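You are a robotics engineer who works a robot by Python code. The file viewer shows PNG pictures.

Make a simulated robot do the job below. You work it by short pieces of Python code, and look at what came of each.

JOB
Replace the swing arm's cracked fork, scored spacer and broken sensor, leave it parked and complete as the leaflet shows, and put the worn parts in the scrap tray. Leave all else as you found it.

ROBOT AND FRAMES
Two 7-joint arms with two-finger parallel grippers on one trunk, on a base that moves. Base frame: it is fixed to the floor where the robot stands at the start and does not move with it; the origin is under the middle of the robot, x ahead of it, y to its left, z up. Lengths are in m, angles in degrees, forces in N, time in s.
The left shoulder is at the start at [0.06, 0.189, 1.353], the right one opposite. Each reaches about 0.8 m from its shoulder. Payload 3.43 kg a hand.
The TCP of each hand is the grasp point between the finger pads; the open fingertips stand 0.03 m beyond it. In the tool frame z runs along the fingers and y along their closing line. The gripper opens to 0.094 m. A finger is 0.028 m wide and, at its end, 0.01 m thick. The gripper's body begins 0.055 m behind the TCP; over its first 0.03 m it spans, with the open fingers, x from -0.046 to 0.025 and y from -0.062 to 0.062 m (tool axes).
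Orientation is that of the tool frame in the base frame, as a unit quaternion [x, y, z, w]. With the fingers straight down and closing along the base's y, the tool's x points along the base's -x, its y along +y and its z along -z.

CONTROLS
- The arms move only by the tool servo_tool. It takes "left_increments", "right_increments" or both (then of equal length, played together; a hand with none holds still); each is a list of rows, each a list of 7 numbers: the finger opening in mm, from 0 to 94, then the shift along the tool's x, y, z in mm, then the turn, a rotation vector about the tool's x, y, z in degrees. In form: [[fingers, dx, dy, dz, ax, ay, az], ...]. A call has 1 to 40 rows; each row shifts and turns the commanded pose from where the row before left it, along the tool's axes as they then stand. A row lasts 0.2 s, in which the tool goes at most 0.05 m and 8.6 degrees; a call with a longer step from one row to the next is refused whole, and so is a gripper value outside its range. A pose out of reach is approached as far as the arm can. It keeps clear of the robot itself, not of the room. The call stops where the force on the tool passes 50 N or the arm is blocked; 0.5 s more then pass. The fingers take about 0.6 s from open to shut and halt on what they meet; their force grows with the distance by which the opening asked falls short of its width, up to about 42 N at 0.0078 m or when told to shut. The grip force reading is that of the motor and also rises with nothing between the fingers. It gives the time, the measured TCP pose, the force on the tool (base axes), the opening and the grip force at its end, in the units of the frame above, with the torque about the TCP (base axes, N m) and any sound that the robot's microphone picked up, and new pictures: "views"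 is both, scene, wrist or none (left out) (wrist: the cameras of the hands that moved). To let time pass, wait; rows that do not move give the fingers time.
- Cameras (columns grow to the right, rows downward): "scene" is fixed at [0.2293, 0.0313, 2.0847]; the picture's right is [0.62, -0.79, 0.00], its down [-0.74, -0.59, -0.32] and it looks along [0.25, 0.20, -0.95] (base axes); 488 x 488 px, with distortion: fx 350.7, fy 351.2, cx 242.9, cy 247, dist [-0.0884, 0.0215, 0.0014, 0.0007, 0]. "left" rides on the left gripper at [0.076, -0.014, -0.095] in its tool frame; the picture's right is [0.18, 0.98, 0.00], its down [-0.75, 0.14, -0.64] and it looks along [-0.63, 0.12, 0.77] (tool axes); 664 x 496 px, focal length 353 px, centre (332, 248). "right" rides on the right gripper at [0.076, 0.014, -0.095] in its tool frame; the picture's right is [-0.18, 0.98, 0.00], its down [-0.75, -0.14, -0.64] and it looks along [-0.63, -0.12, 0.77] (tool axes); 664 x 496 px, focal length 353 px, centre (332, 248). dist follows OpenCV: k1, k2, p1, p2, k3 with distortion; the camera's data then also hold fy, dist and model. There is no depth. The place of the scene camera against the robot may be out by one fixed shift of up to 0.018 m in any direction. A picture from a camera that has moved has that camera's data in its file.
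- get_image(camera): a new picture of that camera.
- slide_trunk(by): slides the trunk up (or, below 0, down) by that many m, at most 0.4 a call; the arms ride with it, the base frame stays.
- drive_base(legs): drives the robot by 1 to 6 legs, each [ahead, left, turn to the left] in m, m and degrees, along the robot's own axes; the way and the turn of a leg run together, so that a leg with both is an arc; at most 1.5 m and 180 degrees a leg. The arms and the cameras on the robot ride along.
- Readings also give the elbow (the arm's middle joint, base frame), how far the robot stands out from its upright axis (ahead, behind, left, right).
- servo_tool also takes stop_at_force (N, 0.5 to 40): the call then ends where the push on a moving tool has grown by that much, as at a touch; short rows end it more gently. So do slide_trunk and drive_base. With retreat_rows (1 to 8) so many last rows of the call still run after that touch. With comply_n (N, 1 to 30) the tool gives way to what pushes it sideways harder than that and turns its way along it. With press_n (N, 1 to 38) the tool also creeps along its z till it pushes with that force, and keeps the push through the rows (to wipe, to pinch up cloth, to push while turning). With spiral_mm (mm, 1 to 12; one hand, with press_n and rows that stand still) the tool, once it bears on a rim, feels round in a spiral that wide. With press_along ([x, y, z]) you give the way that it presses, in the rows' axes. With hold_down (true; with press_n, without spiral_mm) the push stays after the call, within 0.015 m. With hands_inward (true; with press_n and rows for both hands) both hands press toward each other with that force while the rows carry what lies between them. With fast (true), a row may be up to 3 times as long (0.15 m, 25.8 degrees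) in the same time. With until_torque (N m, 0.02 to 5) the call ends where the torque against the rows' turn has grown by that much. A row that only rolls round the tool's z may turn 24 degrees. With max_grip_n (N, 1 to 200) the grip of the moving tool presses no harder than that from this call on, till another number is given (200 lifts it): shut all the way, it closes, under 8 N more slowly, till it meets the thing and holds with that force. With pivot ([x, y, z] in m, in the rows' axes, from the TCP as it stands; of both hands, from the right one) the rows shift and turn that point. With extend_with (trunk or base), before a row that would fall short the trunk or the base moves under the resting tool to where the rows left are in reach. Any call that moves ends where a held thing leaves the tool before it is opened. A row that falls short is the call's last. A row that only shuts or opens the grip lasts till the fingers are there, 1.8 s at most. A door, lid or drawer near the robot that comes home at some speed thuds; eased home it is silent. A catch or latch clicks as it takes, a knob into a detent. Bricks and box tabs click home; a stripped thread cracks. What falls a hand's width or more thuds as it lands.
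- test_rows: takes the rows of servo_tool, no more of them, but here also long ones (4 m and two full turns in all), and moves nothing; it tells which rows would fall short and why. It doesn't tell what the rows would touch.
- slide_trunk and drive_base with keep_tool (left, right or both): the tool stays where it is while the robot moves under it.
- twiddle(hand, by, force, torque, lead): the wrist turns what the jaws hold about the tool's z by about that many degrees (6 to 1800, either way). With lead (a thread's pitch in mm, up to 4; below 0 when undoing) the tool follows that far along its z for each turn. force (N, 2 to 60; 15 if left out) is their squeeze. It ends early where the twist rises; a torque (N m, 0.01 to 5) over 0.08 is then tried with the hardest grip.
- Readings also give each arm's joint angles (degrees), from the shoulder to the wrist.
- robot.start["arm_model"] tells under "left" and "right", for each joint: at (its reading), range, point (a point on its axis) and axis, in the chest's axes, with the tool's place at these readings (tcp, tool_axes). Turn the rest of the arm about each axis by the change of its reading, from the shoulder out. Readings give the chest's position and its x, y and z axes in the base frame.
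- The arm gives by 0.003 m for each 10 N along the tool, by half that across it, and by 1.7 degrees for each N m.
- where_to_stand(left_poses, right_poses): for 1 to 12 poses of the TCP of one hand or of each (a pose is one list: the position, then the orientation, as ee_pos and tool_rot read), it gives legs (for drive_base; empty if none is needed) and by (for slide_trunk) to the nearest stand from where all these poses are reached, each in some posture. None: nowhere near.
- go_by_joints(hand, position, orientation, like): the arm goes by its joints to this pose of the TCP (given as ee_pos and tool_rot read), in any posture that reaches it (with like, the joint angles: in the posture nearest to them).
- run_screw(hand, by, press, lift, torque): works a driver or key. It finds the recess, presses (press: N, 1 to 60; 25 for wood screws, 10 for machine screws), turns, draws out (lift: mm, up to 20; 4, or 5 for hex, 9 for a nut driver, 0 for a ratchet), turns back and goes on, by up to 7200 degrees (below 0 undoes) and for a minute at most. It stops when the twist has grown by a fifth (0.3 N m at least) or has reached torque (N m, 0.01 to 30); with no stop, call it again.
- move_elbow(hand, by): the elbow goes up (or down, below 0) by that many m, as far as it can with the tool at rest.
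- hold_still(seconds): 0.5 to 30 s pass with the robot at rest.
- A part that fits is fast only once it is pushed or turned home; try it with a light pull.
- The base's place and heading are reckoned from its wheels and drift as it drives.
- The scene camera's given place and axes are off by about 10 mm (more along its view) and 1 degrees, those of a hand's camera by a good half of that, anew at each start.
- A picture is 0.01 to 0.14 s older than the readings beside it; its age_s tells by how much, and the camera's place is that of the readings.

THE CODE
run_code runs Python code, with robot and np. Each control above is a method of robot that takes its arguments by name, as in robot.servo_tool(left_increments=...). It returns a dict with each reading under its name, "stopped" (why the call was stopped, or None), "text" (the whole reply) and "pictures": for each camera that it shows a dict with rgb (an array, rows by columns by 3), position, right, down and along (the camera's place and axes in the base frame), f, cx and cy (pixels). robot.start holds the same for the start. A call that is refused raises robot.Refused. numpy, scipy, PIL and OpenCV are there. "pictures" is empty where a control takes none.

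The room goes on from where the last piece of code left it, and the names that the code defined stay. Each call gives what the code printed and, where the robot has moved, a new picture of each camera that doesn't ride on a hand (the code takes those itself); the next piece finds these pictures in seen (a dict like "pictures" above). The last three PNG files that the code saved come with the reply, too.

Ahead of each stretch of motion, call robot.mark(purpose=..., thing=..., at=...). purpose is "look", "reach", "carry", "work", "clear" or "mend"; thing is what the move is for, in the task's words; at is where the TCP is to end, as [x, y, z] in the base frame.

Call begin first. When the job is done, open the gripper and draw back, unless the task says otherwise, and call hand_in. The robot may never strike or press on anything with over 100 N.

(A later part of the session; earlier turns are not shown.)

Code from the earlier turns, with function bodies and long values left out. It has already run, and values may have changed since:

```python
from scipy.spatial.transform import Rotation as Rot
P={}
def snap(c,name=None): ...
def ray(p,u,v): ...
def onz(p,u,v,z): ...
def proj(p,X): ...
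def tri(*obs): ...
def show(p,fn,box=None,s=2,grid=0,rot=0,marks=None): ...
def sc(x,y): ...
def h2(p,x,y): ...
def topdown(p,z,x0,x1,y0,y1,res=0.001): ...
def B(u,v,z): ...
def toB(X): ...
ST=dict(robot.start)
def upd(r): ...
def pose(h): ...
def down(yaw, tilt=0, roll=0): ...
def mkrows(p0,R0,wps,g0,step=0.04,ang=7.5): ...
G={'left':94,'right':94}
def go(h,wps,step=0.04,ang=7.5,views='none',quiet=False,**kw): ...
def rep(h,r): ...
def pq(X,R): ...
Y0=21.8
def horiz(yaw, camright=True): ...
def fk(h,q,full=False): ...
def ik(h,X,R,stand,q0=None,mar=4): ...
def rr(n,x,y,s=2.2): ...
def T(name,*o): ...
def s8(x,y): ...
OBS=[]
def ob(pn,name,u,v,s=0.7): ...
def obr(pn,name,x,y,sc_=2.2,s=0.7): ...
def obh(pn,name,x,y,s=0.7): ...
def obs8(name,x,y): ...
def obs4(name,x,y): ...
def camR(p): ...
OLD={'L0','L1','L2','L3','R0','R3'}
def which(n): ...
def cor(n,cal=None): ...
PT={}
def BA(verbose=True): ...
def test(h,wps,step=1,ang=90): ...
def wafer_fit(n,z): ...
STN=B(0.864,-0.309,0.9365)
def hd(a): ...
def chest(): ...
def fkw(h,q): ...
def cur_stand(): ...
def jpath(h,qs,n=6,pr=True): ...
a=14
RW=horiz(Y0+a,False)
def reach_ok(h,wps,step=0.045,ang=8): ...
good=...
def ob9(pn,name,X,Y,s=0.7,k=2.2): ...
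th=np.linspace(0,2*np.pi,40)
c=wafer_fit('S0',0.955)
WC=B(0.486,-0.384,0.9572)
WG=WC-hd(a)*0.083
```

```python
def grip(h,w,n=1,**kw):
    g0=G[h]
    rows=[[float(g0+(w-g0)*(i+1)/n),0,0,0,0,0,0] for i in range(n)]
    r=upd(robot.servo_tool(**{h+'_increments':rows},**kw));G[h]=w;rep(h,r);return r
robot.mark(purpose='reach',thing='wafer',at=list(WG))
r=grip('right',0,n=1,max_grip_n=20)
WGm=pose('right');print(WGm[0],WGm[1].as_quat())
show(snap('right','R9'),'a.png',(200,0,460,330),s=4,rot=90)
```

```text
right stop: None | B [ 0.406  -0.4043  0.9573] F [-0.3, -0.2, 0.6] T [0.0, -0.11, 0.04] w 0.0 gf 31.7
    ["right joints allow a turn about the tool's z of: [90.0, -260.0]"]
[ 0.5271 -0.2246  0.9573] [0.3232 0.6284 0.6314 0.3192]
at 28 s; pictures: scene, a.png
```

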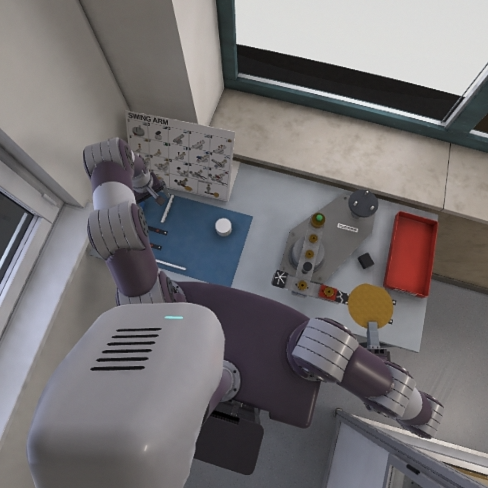

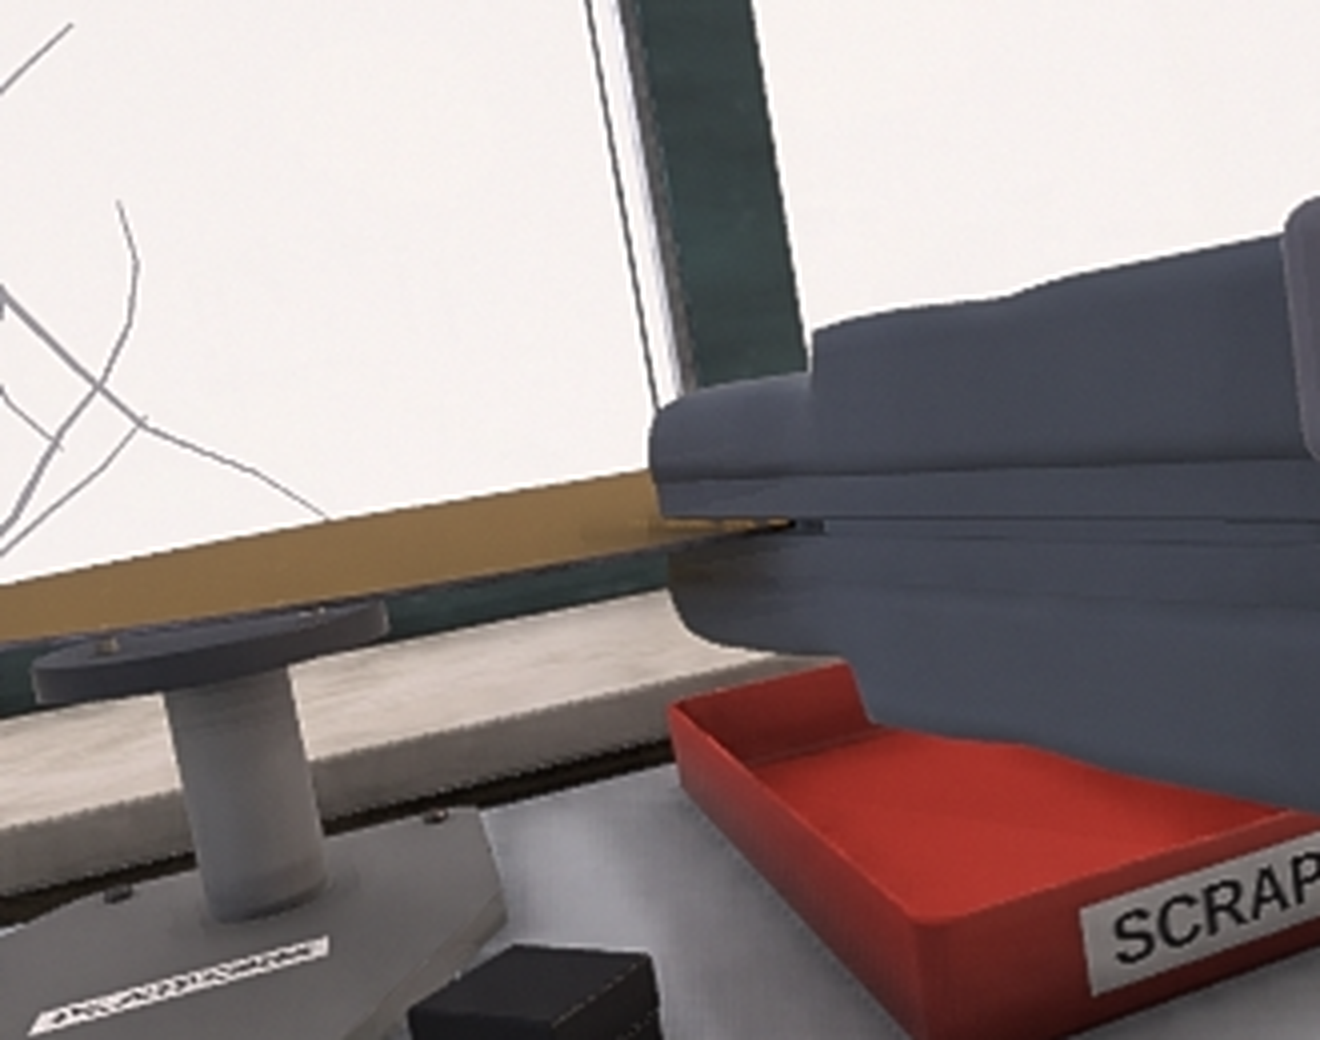

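```python
print(toB(P['R8']['position']),toB(P['R9']['position']),P['R8']['along'],P['R9']['along'])
CMD={'right':(WG.copy(),RW),'left':pose('left')}
def go(h,wps,step=0.04,ang=7.5,views='none',quiet=False,check=True,**kw):
    p,R=CMD[h]
    rows=mkrows(p,R,wps,G[h],step,ang)
    if check:
        t=robot.test_rows(**{h+'_increments':rows})['text']
        if 'every row' not in t: raise RuntimeError(t)
    r=upd(robot.servo_tool(**{h+'_increments':rows},views=views,**kw))
    G[h]=rows[-1][0]
    Rl=R
    for w in wps:
        if w[1] is not None: Rl=w[1]
    pm,Rm=pose(h)
    if r['stopped'] or 'out of reach' in r['text'] or kw.get('press_n') or kw.get('comply_n'): CMD[h]=(pm,Rm)
    else: CMD[h]=(np.array(wps[-1][0],float),Rl)
    if not quiet:
        rep(h,r);print('    meas-target mm',toB(pm-wps[-1][0])*1000,'deg',(Rm*Rl.inv()).as_rotvec(degrees=True).round(2))
    return r
robot.mark(purpose='carry',thing='wafer',at=list(STN-hd(a)*0.083))
r=go('right',[(WG+[0,0,0.012],None,0,0.006),(WG+[0,0,0.075],None,0,0.022)])
show(snap('right','R10'),'a.png',s=2.2,rot=90)
```

```text
[ 0.2952 -0.353   0.973 ] [ 0.2939 -0.3528  0.9723] [ 0.9907 -0.0598 -0.1222] [ 0.9906 -0.0596 -0.1228]
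right stop: None | B [ 0.4065 -0.4051  1.0321] F [-0.7, -0.6, 0.1] T [-0.01, 0.02, 0.0] w 0.0 gf 31.5
    ["right joints allow a turn about the tool's z of: [90.0, -260.0]"]
    meas-target mm [ 1.0502 -1.0606 -0.1   ] deg [ 0.04  0.43 -0.09]
at 29 s; pictures: scene, a.png
```

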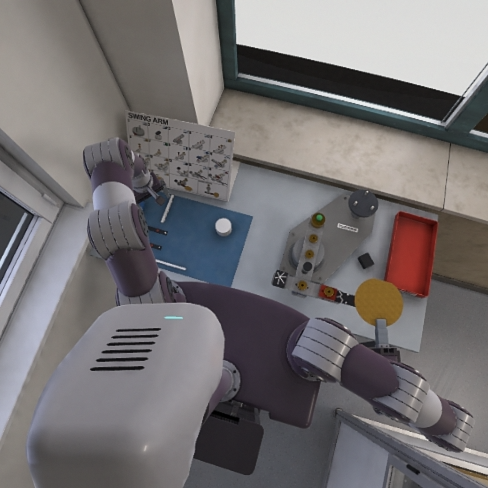

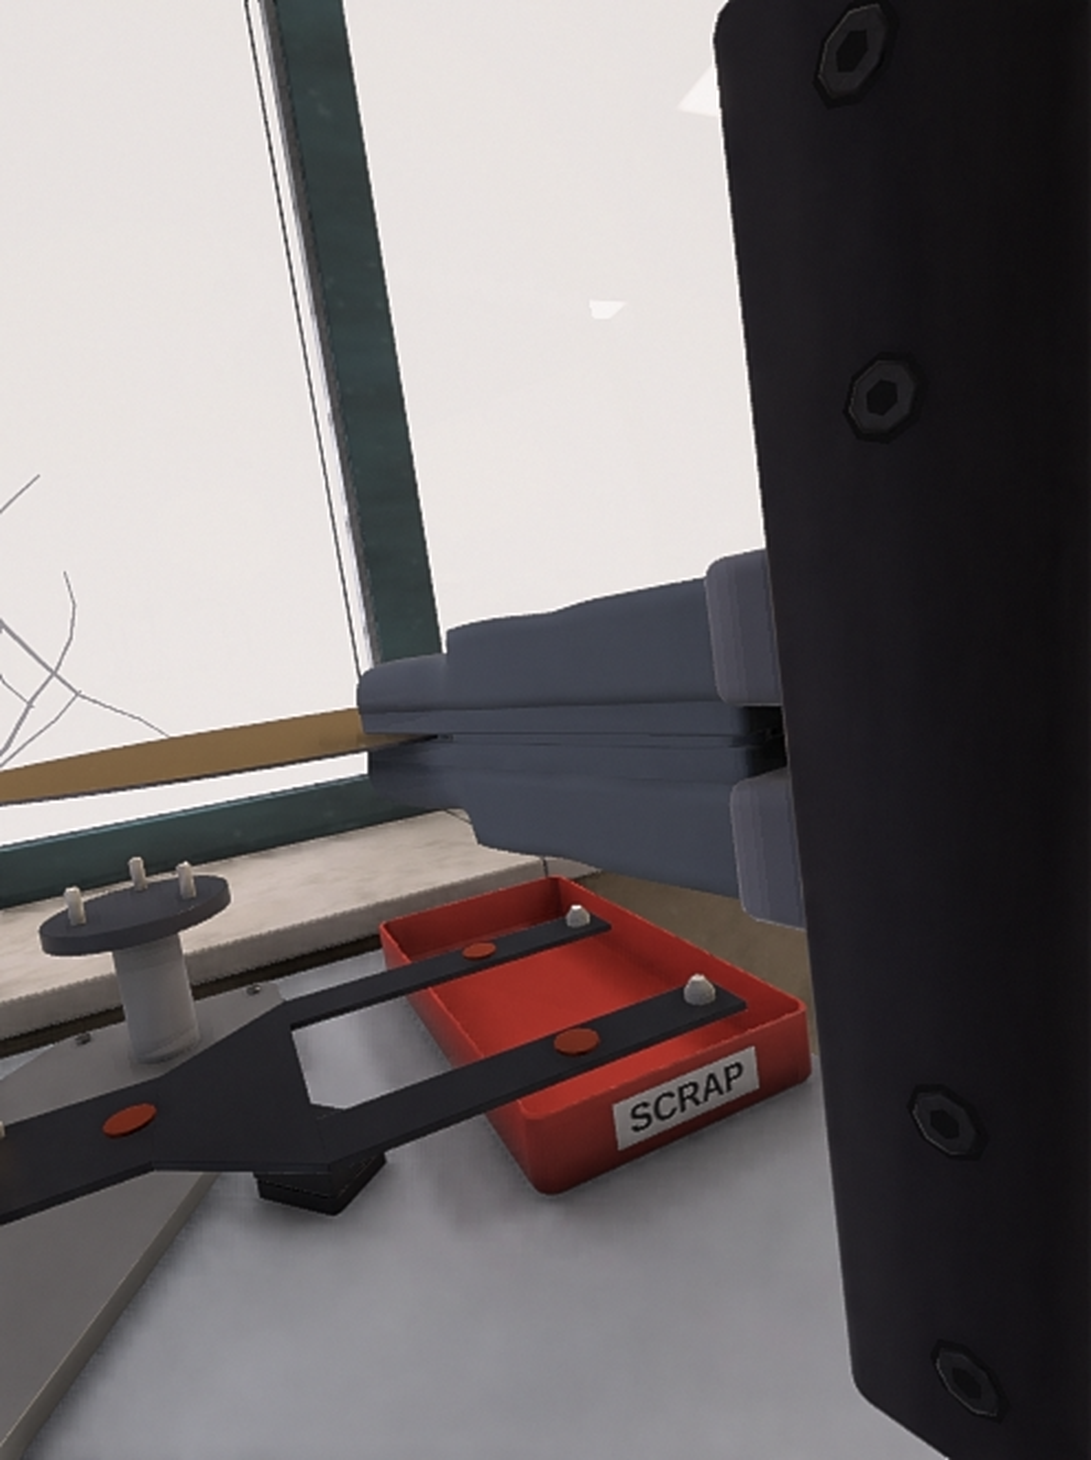

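```python
ob9('R10','stL',71,889);ob9('R10','stB',135,860);ob9('R10','stR',184,865);ob9('R10','sBB',83,1040);ob9('R10','sBR',253,991);ob9('R10','opinTF',698,984,1);ob9('R10','opinTB',576,910,1)
BA()
STN=(PT['stL']+PT['stR']+PT['stB'])/3;print(toB(STN))
a2=20;RS=horiz(Y0+a2,False)
SG=STN-hd(a2)*0.083+[0,0,0.001]
robot.mark(purpose='carry',thing='wafer',at=list(SG))
r=go('right',[(SG+B(-0.05,-0.01,0.095),RS,0,0.035),(SG+B(-0.008,0,0.06),None,0,0.03),(SG+[0,0,0.012],None,0,0.02)])
print(ST['right_joint angles'],ST['chest position'])
show(snap('right','R11'),'a.png',s=2.2,rot=90)
```

```text
cost 43.289808732566215 270 bad [('R4', 'leafBR', array([0.1, 1.8])), ('R5', 'sBB', array([-1.7,  1.4])), ('R6', 'stR', array([ 1.6, -0.1])), ('left', 's1', array([-0.5, -1.9])), ('left', 't2', array([-1.9,  0.1])), ('left', 't2', array([-1.3,  2. ]))]
left [-1.766   0.3616 -1.1611] [0.5861 0.4358 0.061 ]
right [-2.4268 -0.3383 11.5301] [ 0.8778  0.5714 -0.5217]
scene [-5.1492  5.6726 -9.7523] [-0.558  -0.8766  0.7358]
odo [ 0.0031 -0.0017  0.0011] {'s1': array([ 0.0241,  0.0403, -0.0643]), 's2': array([ 0.0238,  0.0223, -0.0642]), 't1': array([0.0143, 0.0479, 0.0283]), 't2': array([-0.0131,  0.0476,  0.0281])}
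[ 0.8673 -0.308   0.9342]
right stop: None | B [ 0.789  -0.3369  0.9463] F [0.2, -0.4, 0.1] T [0.01, 0.08, -0.01] w 0.0 gf 31.5
    ["right joints allow a turn about the tool's z of: [10.0, -290.0]"]
    meas-target mm [-0.3458 -0.4848 -0.8945] deg [0.25 0.16 0.07]
[34.4, 117.6, -1.8, 45.8, -56.0, -79.7, 105.4] [0.2048, 0.0836, 1.366]
at 33 s; pictures: scene, a.png
```

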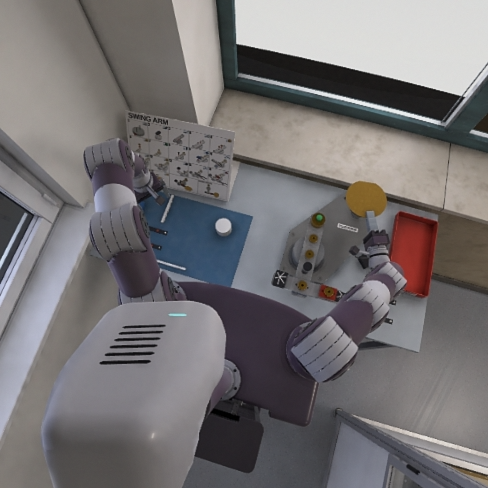

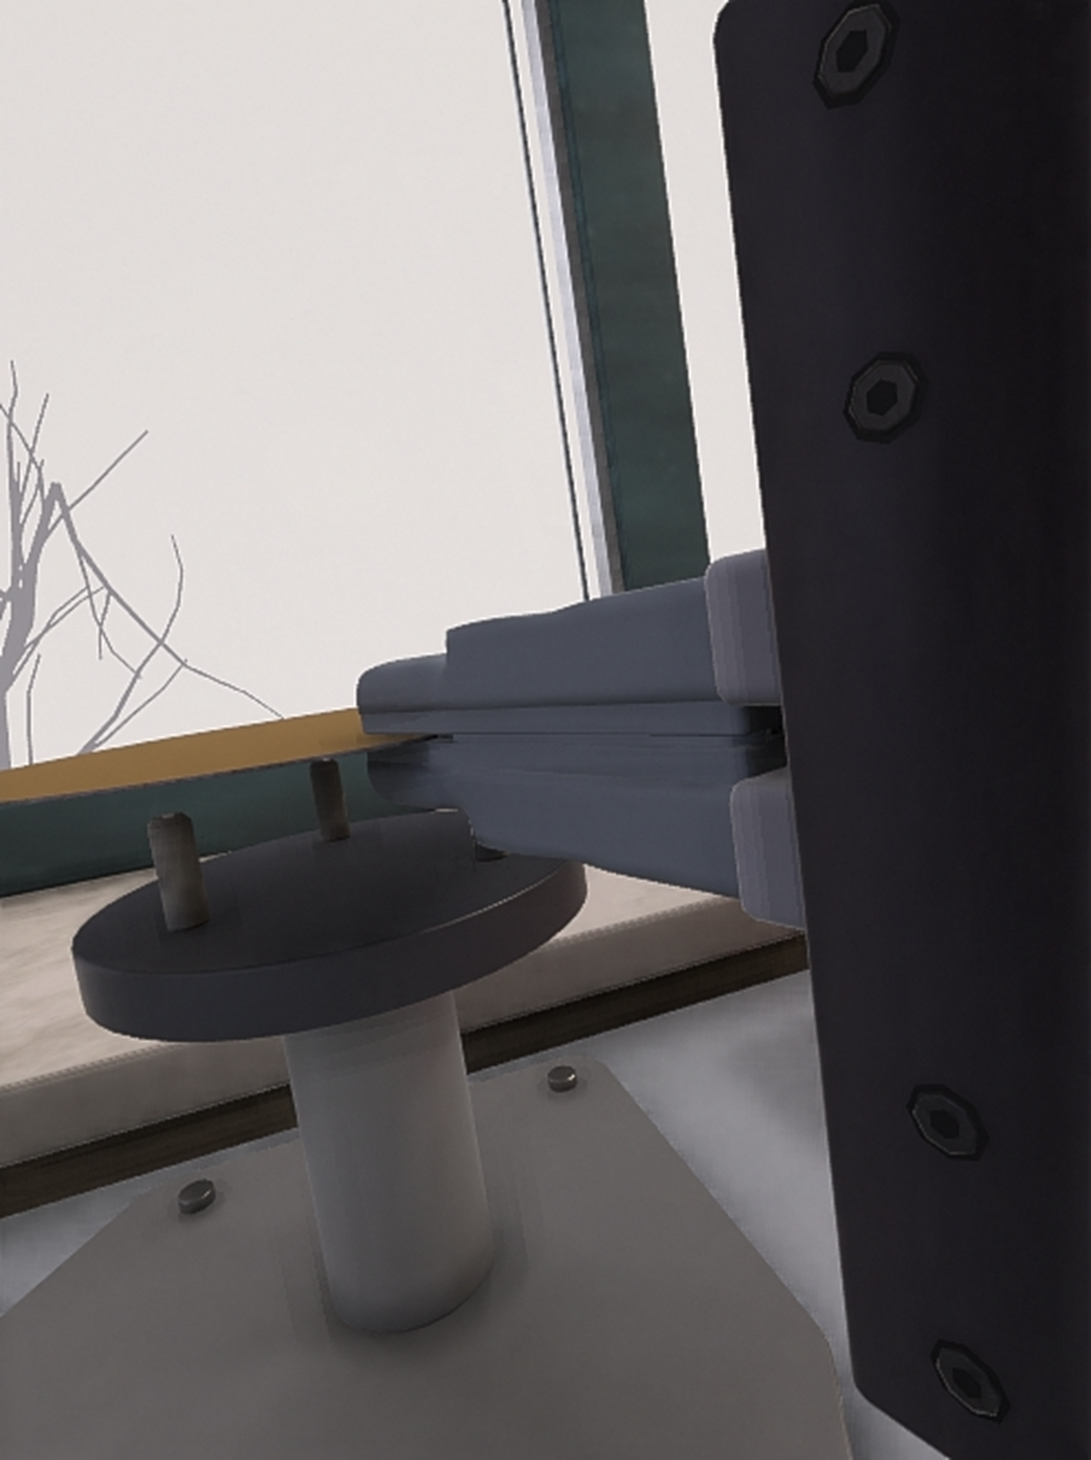

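```python
ob9('R11','stL',168,817);ob9('R11','stB',325,761);ob9('R11','sBB',196,1193);ob9('R11','sBR',562,1076)
BA()
for n in('stL','stB','stR'):print(toB(PT[n]))
zt=np.mean([PT[n][2] for n in('stL','stB','stR')])
SG[2]=zt+0.0008
r=go('right',[(SG,None,0)],step=0.003,stop_at_force=2.5)
show(snap('right','R12'),'a.png',(200,0,460,330),s=4,rot=90)
```

```text
cost 45.74967858375011 278 bad [('R4', 'leafBR', array([0.1, 1.9])), ('R5', 'sBB', array([-1.4,  1.6])), ('left', 's1', array([-0.5, -1.9])), ('left', 't2', array([-1.8,  0.1])), ('left', 't2', array([-1.2,  2.1]))]
left [-1.8255  0.1888 -0.9128] [0.5803 0.4322 0.0597]
right [-2.3537 -0.5214 11.8367] [ 0.8575  0.5519 -0.5362]
scene [-5.318   6.3674 -9.5926] [-0.5249 -0.866   0.7191]
odo [ 0.0032 -0.0017  0.0013] {'s1': array([ 0.0239,  0.0404, -0.0639]), 's2': array([ 0.0235,  0.0223, -0.0637]), 't1': array([0.0142, 0.0478, 0.0286]), 't2': array([-0.0131,  0.0476,  0.0284])}
[ 0.8513 -0.2761  0.9336]
[ 0.9034 -0.309   0.9333]
[ 0.8496 -0.3393  0.9335]
right stop: stopped in row 1 (right hand): the arm was blocked (arm near the robot's body); the commanded pose is now the measured one | B [ 0.7894 -0.3372  0.9461] F [0.3, -0.5, 0.3] T [-0.05, 0.04, 0.0] w 0.0 gf 32.0
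    ["right joints allow a turn about the tool's z of: [10.0, -290.0]", 'stops so far: 1', "stopped in row 1 (right hand): the arm was blocked (arm near the robot's body); the commanded pose is now the measured one"]
    meas-target mm [ 0.0813 -0.7633 11.8247] deg [0.17 0.19 0.04]
at 34 s; pictures: scene, a.png
```

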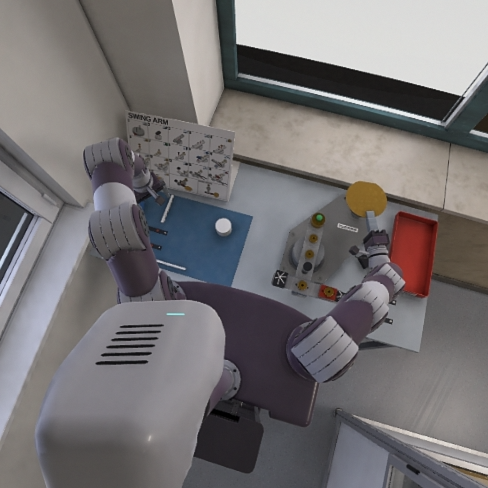

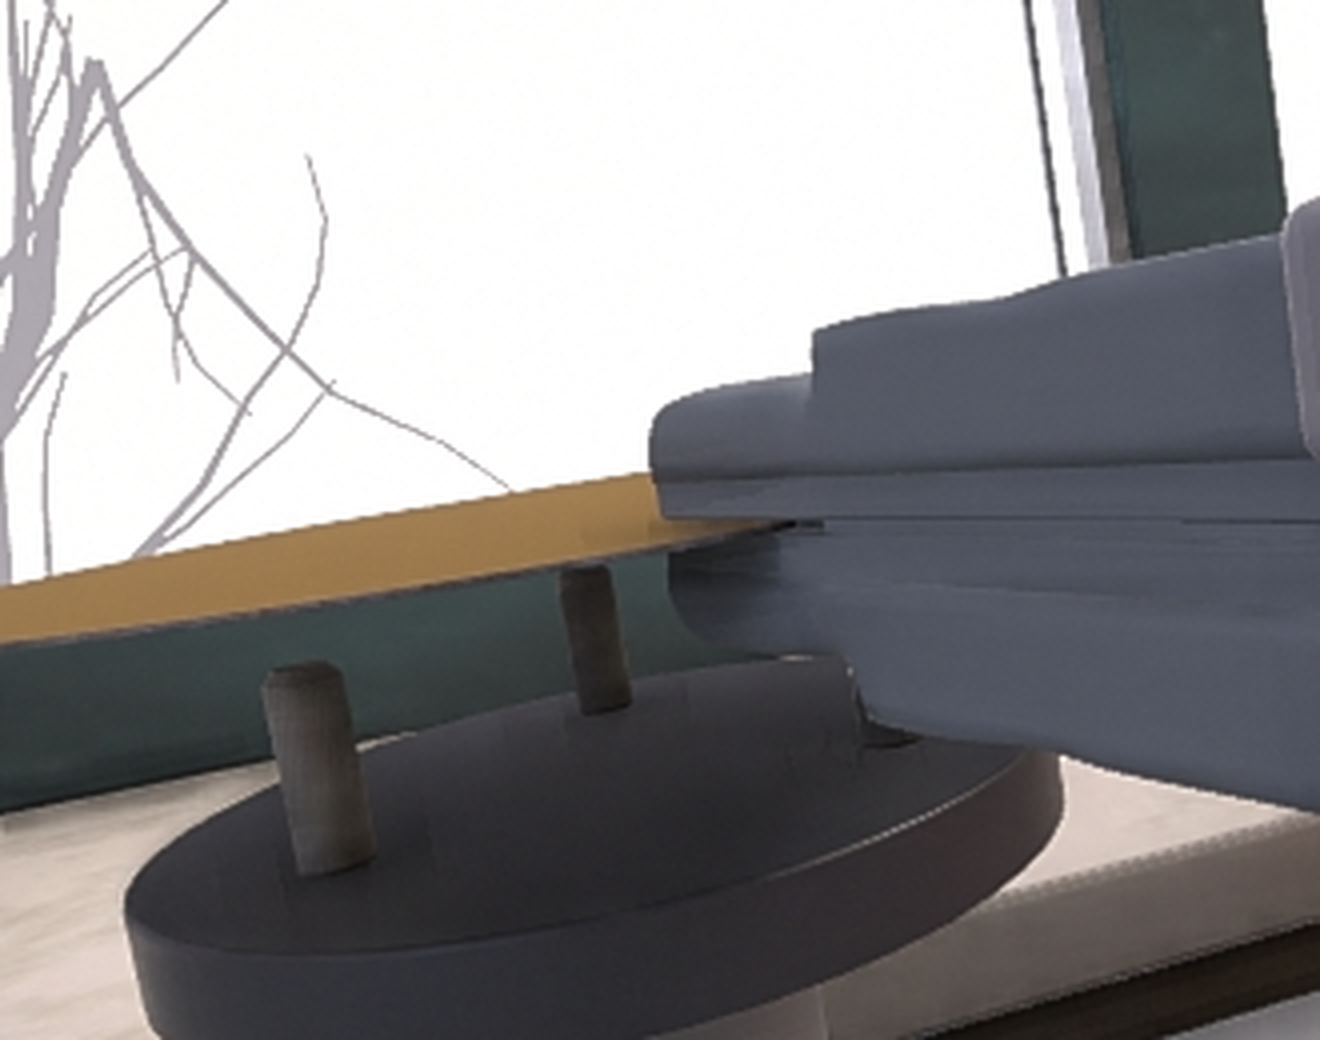

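```python
robot.mark(purpose='carry',thing='wafer',at=list(SG))
r=upd(robot.slide_trunk(by=-0.08,keep_tool='right'));rep('right',r);print(ST['right_joint angles'],ST['chest position'])
CMD['right']=pose('right');CMD['left']=pose('left')
r=go('right',[(SG,RS,0)],step=0.003,stop_at_force=2.5)
show(snap('right','R12'),'a.png',(200,0,460,330),s=4,rot=90)
```

```text
right stop: None | B [ 0.7884 -0.3366  0.9463] F [0.2, -0.1, 0.3] T [-0.01, 0.01, 0.01] w 0.0 gf 31.5
    ['stops so far: 1']
[34.3, 100.0, -1.5, 72.1, -54.8, -84.8, 97.9] [0.2037, 0.0829, 1.2935]
right stop: None | B [ 0.7918 -0.3362  0.9358] F [0.4, -0.1, 0.1] T [0.04, -0.01, 0.01] w 0.0 gf 31.5
    ["right joints allow a turn about the tool's z of: [70.0, -270.0]", 'stops so far: 1']
    meas-target mm [2.4211 0.2395 1.5247] deg [-0.11 -0.04  0.04]
at 37 s; pictures: scene, a.png
```

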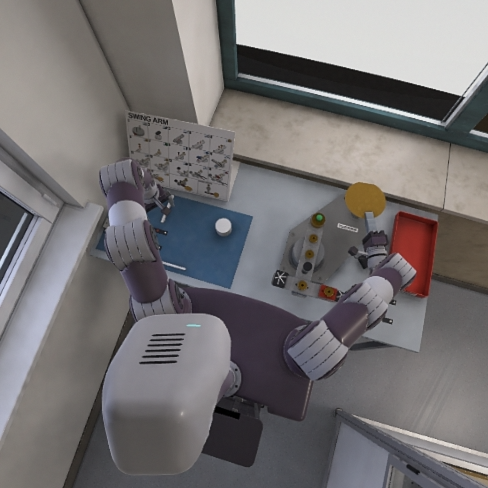

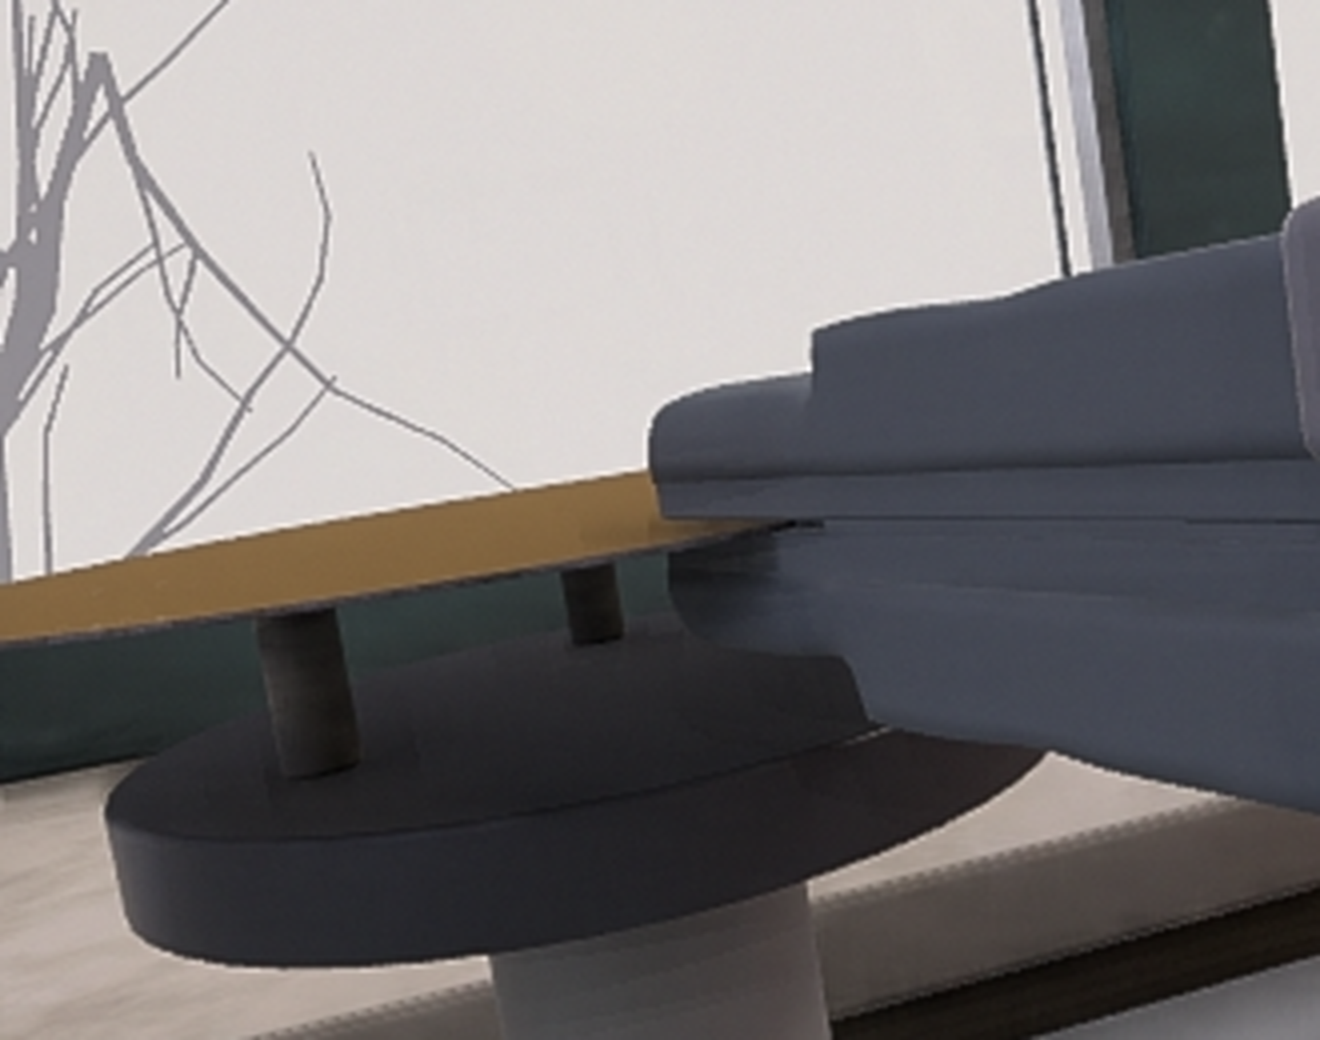

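```python
SGm=pose('right')
robot.mark(purpose='clear',thing='wafer',at=list(SG-hd(a2)*0.03))
def pitched(R,deg):  # fingers dip by deg, about the level axis across the hand
    z=R.apply([0,0,1]);ax=np.cross([0,0,1],z);ax/=np.linalg.norm(ax)
    return Rot.from_rotvec(ax*np.radians(deg))*R
Rp=pitched(RS,9);tip=SG+hd(a2)*0.03-hd(a2)*0.03
out1=(tip-Rp.apply([0,0,0.03]),Rp,14,0.01)
FN=PT['fnut'].copy()
hov=FN+B(0,-0.0,0.075)
e,qh=ik('right',hov,down(Y0+90),cur_stand());print(e,qh)
q0=ST['right_joint angles']
qs=[[33,78,10,85,-50,-70,80],[30,50,25,95,-25,-42,30],[26,32,33,100,0,-16,-30],[22,22,36,106,0,6,-70]]
pb=jpath('right',qs,2)
wps=[(SG,RS,7),(SG,RS,14),out1,(*fkw('right',qs[0])[:2],20)]+[(p,R_,44) for p,R_ in pb]+[(hov,down(Y0+90),46)]
print(toB(fkw('right',qs[0])[0]),toB(out1[0]))
rows=mkrows(*CMD['right'],wps,0,0.045,8.4);print(len(rows))
print(robot.test_rows(right_increments=rows[:40])['text'])
```

```text
8.803050387573251e-06 [  13.1024   -7.3065   58.9786  116.3786   -0.2032   12.0181 -103.0781]
[ 32.  64.  18.  90. -38. -56.  55.] tip [ 0.809 -0.377  0.983] cam [ 0.677 -0.317  1.005] wr [ 0.6   -0.387  1.09 ] el [ 0.537 -0.348  1.353]
[ 30.  50.  25.  95. -25. -42.  30.] tip [ 0.774 -0.4    0.996] cam [ 0.645 -0.335  1.025] wr [ 0.593 -0.372  1.143] el [ 0.523 -0.331  1.403]
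[ 28.  41.  29.  98. -12. -29.   0.] tip [ 0.739 -0.408  1.002] cam [ 0.609 -0.354  1.045] wr [ 0.593 -0.357  1.179] el [ 0.511 -0.314  1.435]
[ 26.  32.  33. 100.   0. -16. -30.] tip [ 0.697 -0.394  1.01 ] cam [ 0.571 -0.362  1.08 ] wr [ 0.588 -0.341  1.212] el [ 0.495 -0.295  1.464]
[ 24.  27.  34. 103.   0.  -5. -50.] tip [ 0.657 -0.359  1.009] cam [ 0.546 -0.363  1.105] wr [ 0.582 -0.325  1.229] el [ 0.486 -0.282  1.481]
[ 22.  22.  36. 106.   0.   6. -70.] tip [ 0.612 -0.324  1.014] cam [ 0.531 -0.364  1.13 ] wr [ 0.574 -0.309  1.245] el [ 0.474 -0.269  1.496]
[ 0.7884 -0.3459  0.9789] [ 0.7615 -0.3466  0.939 ]
32
every row is in reach
at 37 s; pictures: scene
```

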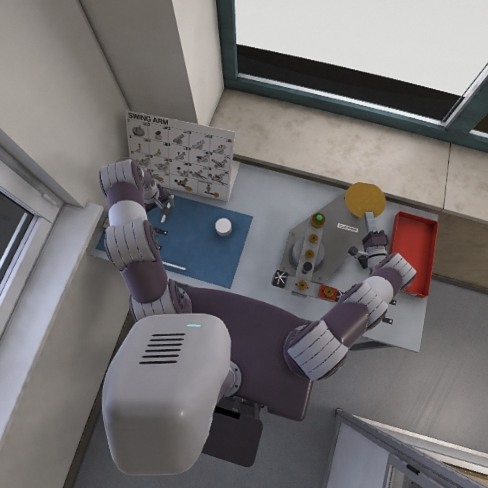

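```python
r=go('right',[(SG,RS,13),out1])
show(snap('right','R13'),'a.png',(200,0,460,330),s=4,rot=90)
qs=[[34,70,18,92,-50,-62,80],[31,46,28,100,-25,-38,30],[26,30,34,102,0,-14,-30],[22,22,36,106,0,6,-70]]
print(toB(fkw('right',qs[0])[0]));pb=jpath('right',qs,2)
```

```text
right stop: None | B [ 0.7614 -0.347   0.9391] F [-0.2, -0.5, -0.6] T [0.0, -0.02, 0.01] w 0.0131 gf 0.1
    ["right joints allow a turn about the tool's z of: [70.0, -270.0]", 'stops so far: 1']
    meas-target mm [-0.1147 -0.4159  0.1317] deg [0.13 0.02 0.15]
[ 0.7357 -0.3319  0.9522]
[ 32.  58.  23.  96. -38. -50.  55.] tip [ 0.754 -0.364  0.957] cam [ 0.63  -0.302  1.005] wr [ 0.568 -0.375  1.1  ] el [ 0.527 -0.349  1.368]
[ 31.  46.  28. 100. -25. -38.  30.] tip [ 0.727 -0.389  0.979] cam [ 0.605 -0.323  1.027] wr [ 0.567 -0.364  1.149] el [ 0.514 -0.331  1.414]
[ 28.  38.  31. 101. -12. -26.   0.] tip [ 0.705 -0.397  0.992] cam [ 0.58  -0.343  1.049] wr [ 0.575 -0.351  1.183] el [ 0.504 -0.312  1.443]
[ 26.  30.  34. 102.   0. -14. -30.] tip [ 0.678 -0.385  1.008] cam [ 0.556 -0.354  1.084] wr [ 0.579 -0.337  1.216] el [ 0.49  -0.293  1.47 ]
[ 24.  26.  35. 104.   0.  -4. -50.] tip [ 0.647 -0.354  1.009] cam [ 0.538 -0.359  1.107] wr [ 0.577 -0.323  1.231] el [ 0.483 -0.281  1.483]
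[ 22.  22.  36. 106.   0.   6. -70.] tip [ 0.612 -0.324  1.014] cam [ 0.531 -0.364  1.13 ] wr [ 0.574 -0.309  1.245] el [ 0.474 -0.269  1.496]
at 38 s; pictures: scene, a.png
```

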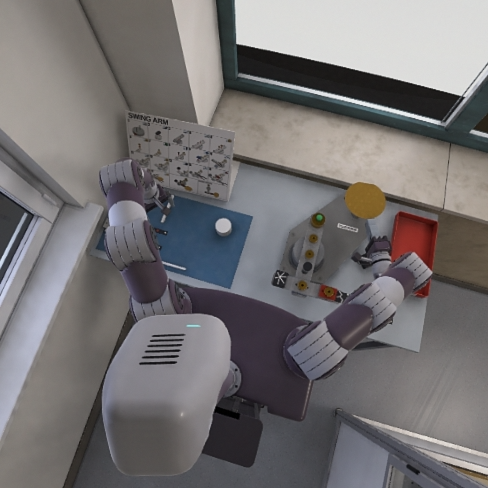

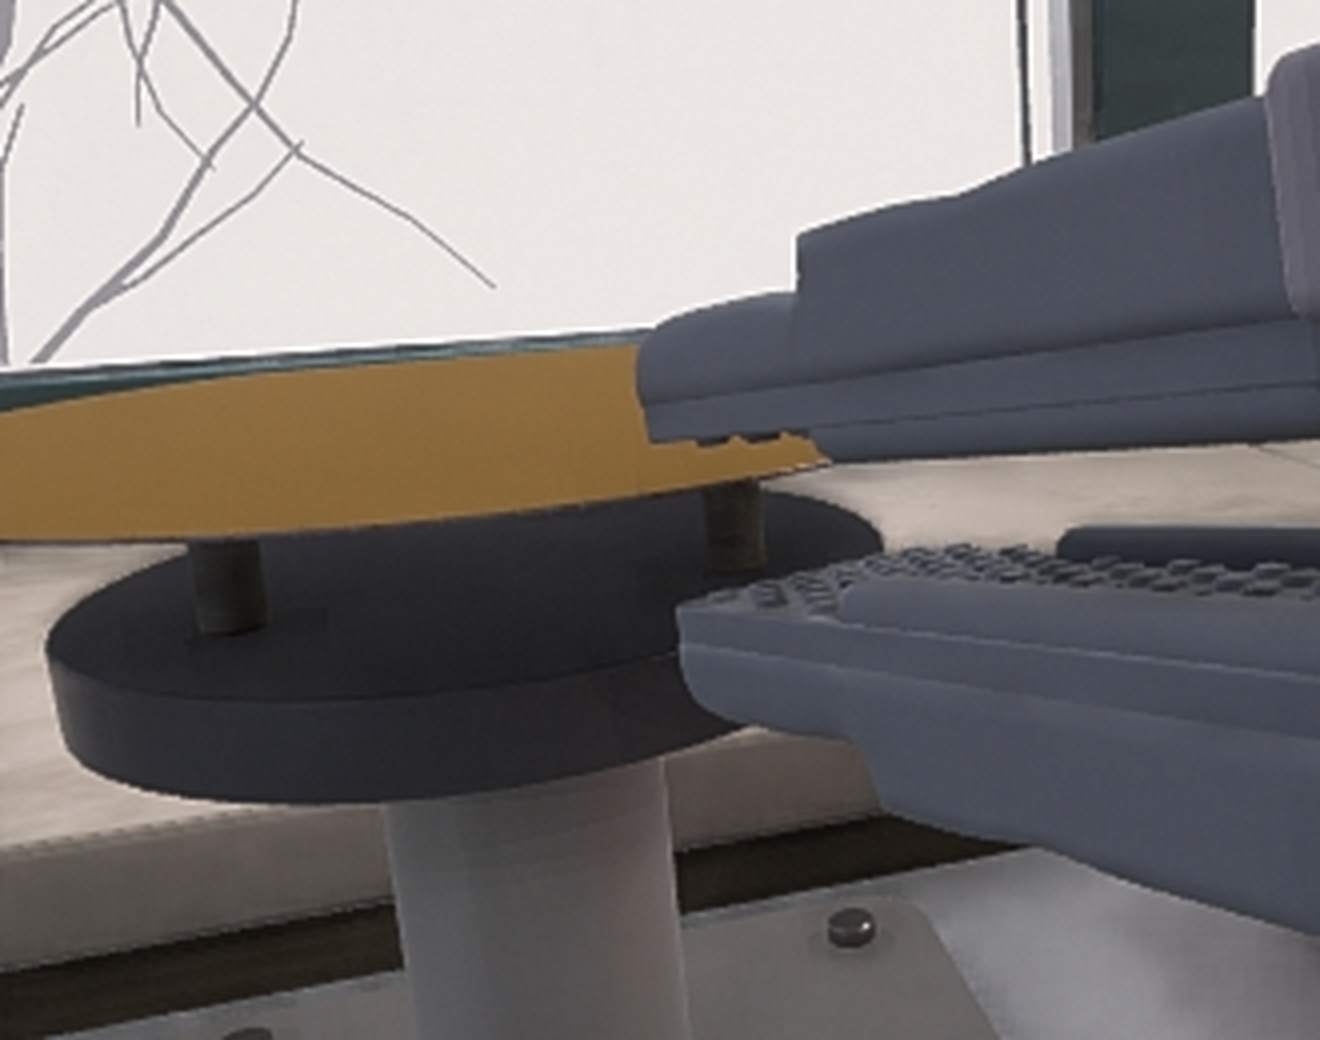

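```python
RY=down(Y0+90)
hov=FN+B(0,0,0.06)
wps=[(*fkw('right',qs[0])[:2],20)]+[(p+[0,0,0.004*i],R_,min(60,25+8*i)) for i,(p,R_) in enumerate(pb)]+[(FN+B(0.02,-0.02,0.10),RY,60)]
robot.mark(purpose='reach',thing='fork nut',at=list(FN+[0,0,0.02]))
r=go('right',wps,step=0.045,ang=8.4)
print(ST['right_joint angles'],ST['chest position'])
show(snap('right','R14'),'a.png',s=2.2,rot=180)
r=go('right',[(hov,RY,50)],step=0.025)
show(snap('right','R15'),'b.png',s=2.2,rot=180)
```

```text
Traceback (most recent call last):
  File "code33", line 6, in <module>
    r=go('right',wps,step=0.045,ang=8.4)
  File "code27", line 9, in go
    if 'every row' not in t: raise RuntimeError(t)
                             ^^^^^^^^^^^^^^^^^^^^^
RuntimeError: right hand would fall short: row 21 (row 21: the arm can't take that pose from this posture; short by 0.012 m and 7.0 degrees; another posture of the arm reaches the last pose; with extend_with the robot looks for a place from which the rows are in reach)
at 38 s; pictures: scene
```

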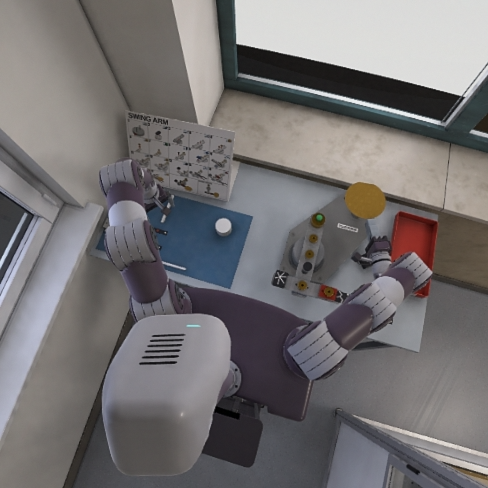

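```python
st=cur_stand();print(st)
for zc in (1.29,1.35,1.41):
    for X in (B(0.4865,-0.238,1.0),B(0.4865,-0.238,1.06),B(0.489,-0.154,0.98)):
        e,q=ik('right',X,RY,(st[0],st[1],st[2],zc));print(zc,toB(X),round(e,2),q.round(0))
for last in ([(FN+B(0.02,-0.02,0.075),RY,60),(hov,RY,50)],[(FN+B(0.04,-0.04,0.06),RY,60),(hov,RY,50)]):
  for dzs in (0,0.002):
    wps=[(*fkw('right',qs[0])[:2],20)]+[(p+[0,0,dzs*i],R_,min(60,25+8*i)) for i,(p,R_) in enumerate(pb)]+last
    rows=mkrows(*CMD['right'],wps,13,0.045,8.4);print(len(rows),robot.test_rows(right_increments=rows)['text'])
```

```text
(np.float64(0.21956613718758222), np.float64(0.0012495601321337831), np.float64(21.62905027439577), np.float64(1.2937))
1.29 [ 0.4865 -0.238   1.    ] 0.0 [ 13.   7.  61. 112. -34.   0. -70.]
1.29 [ 0.4865 -0.238   1.06  ] 0.0 [  13.   -8.   59.  117.   -0.   13. -103.]
1.29 [ 0.489 -0.154  0.98 ] 0.0 [ -9.  12.  62. 109.   0.  -3. -81.]
1.35 [ 0.4865 -0.238   1.    ] 0.0 [  13.   16.   71.   98.    0.   -5. -104.]
1.35 [ 0.4865 -0.238   1.06  ] 0.0 [ 13.   7.  61. 112. -34.   0. -70.]
1.35 [ 0.489 -0.154  0.98 ] 0.0 [ -9.  30.  59. 103.   0. -12. -81.]
1.41 [ 0.4865 -0.238   1.    ] 0.0 [  13.   37.   63.   94.    0.  -14. -104.]
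1.41 [ 0.4865 -0.238   1.06  ] 0.0 [  13.   16.   71.   98.    0.   -5. -104.]
1.41 [ 0.489 -0.154  0.98 ] 0.0 [ -9.  43.  61.  92.   0. -16. -81.]
28 every row is in reach
28 every row is in reach
29 every row is in reach
29 every row is in reach
at 38 s; pictures: scene
```

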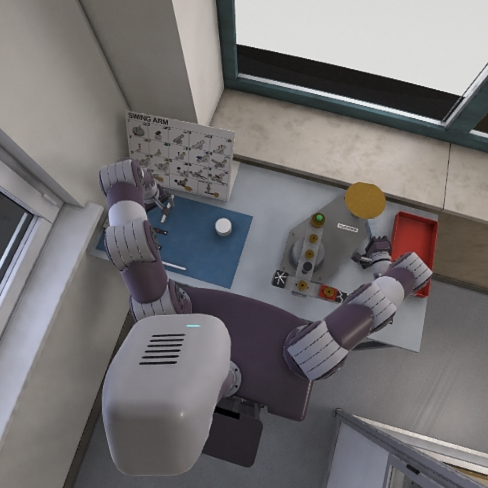

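```python
wps=[(*fkw('right',qs[0])[:2],20)]+[(p+[0,0,0.002*i],R_,min(60,25+8*i)) for i,(p,R_) in enumerate(pb)]+[(FN+B(0.06,-0.012,0.075),RY,56)]
robot.mark(purpose='reach',thing='fork nut',at=list(FN+[0,0,0.02]))
r=go('right',wps,step=0.045,ang=8.4)
print(ST['right_joint angles'],ST['chest position'])
show(snap('right','R14'),'a.png',s=2.2,rot=180)
MID=set(P)-OLD-{k for k in P if k[0]=='S'}
r=upd(robot.drive_base(legs=[[-0.06,0,0]]));rep('right',r);print(ST['robot x, y, heading'],ST['right_joint angles'])
CMD['right']=pose('right');CMD['left']=pose('left')
show(snap('right','R15'),'b.png',s=2.2,rot=180)
show(snap('left','L5'),'c.png',s=2.2,rot=180)
```

```text
right stop: None | B [ 0.5491 -0.2499  1.0592] F [0.8, -0.5, 0.2] T [0.0, -0.03, -0.01] w 0.0558 gf 0.1
    ["right joints allow a turn about the tool's z of: [280.0, -70.0]", 'stops so far: 1']
    meas-target mm [ 1.5344  0.0129 -1.5777] deg [-0.03  0.16  0.37]
[13.0, 35.6, 1.3, 137.2, 1.4, 6.0, -105.0] [0.2028, 0.0826, 1.2942]
right stop: None | B [ 0.4854 -0.2496  1.0581] F [-0.1, 0.2, -0.6] T [0.0, -0.01, 0.02] w 0.0558 gf 0.0
    ['stops so far: 1']
[0.1438, 0.0588, 21.7] [13.1, 35.7, 1.2, 137.0, 1.3, 6.2, -104.9]
at 47 s; pictures: scene, a.png, b.png, c.png
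```

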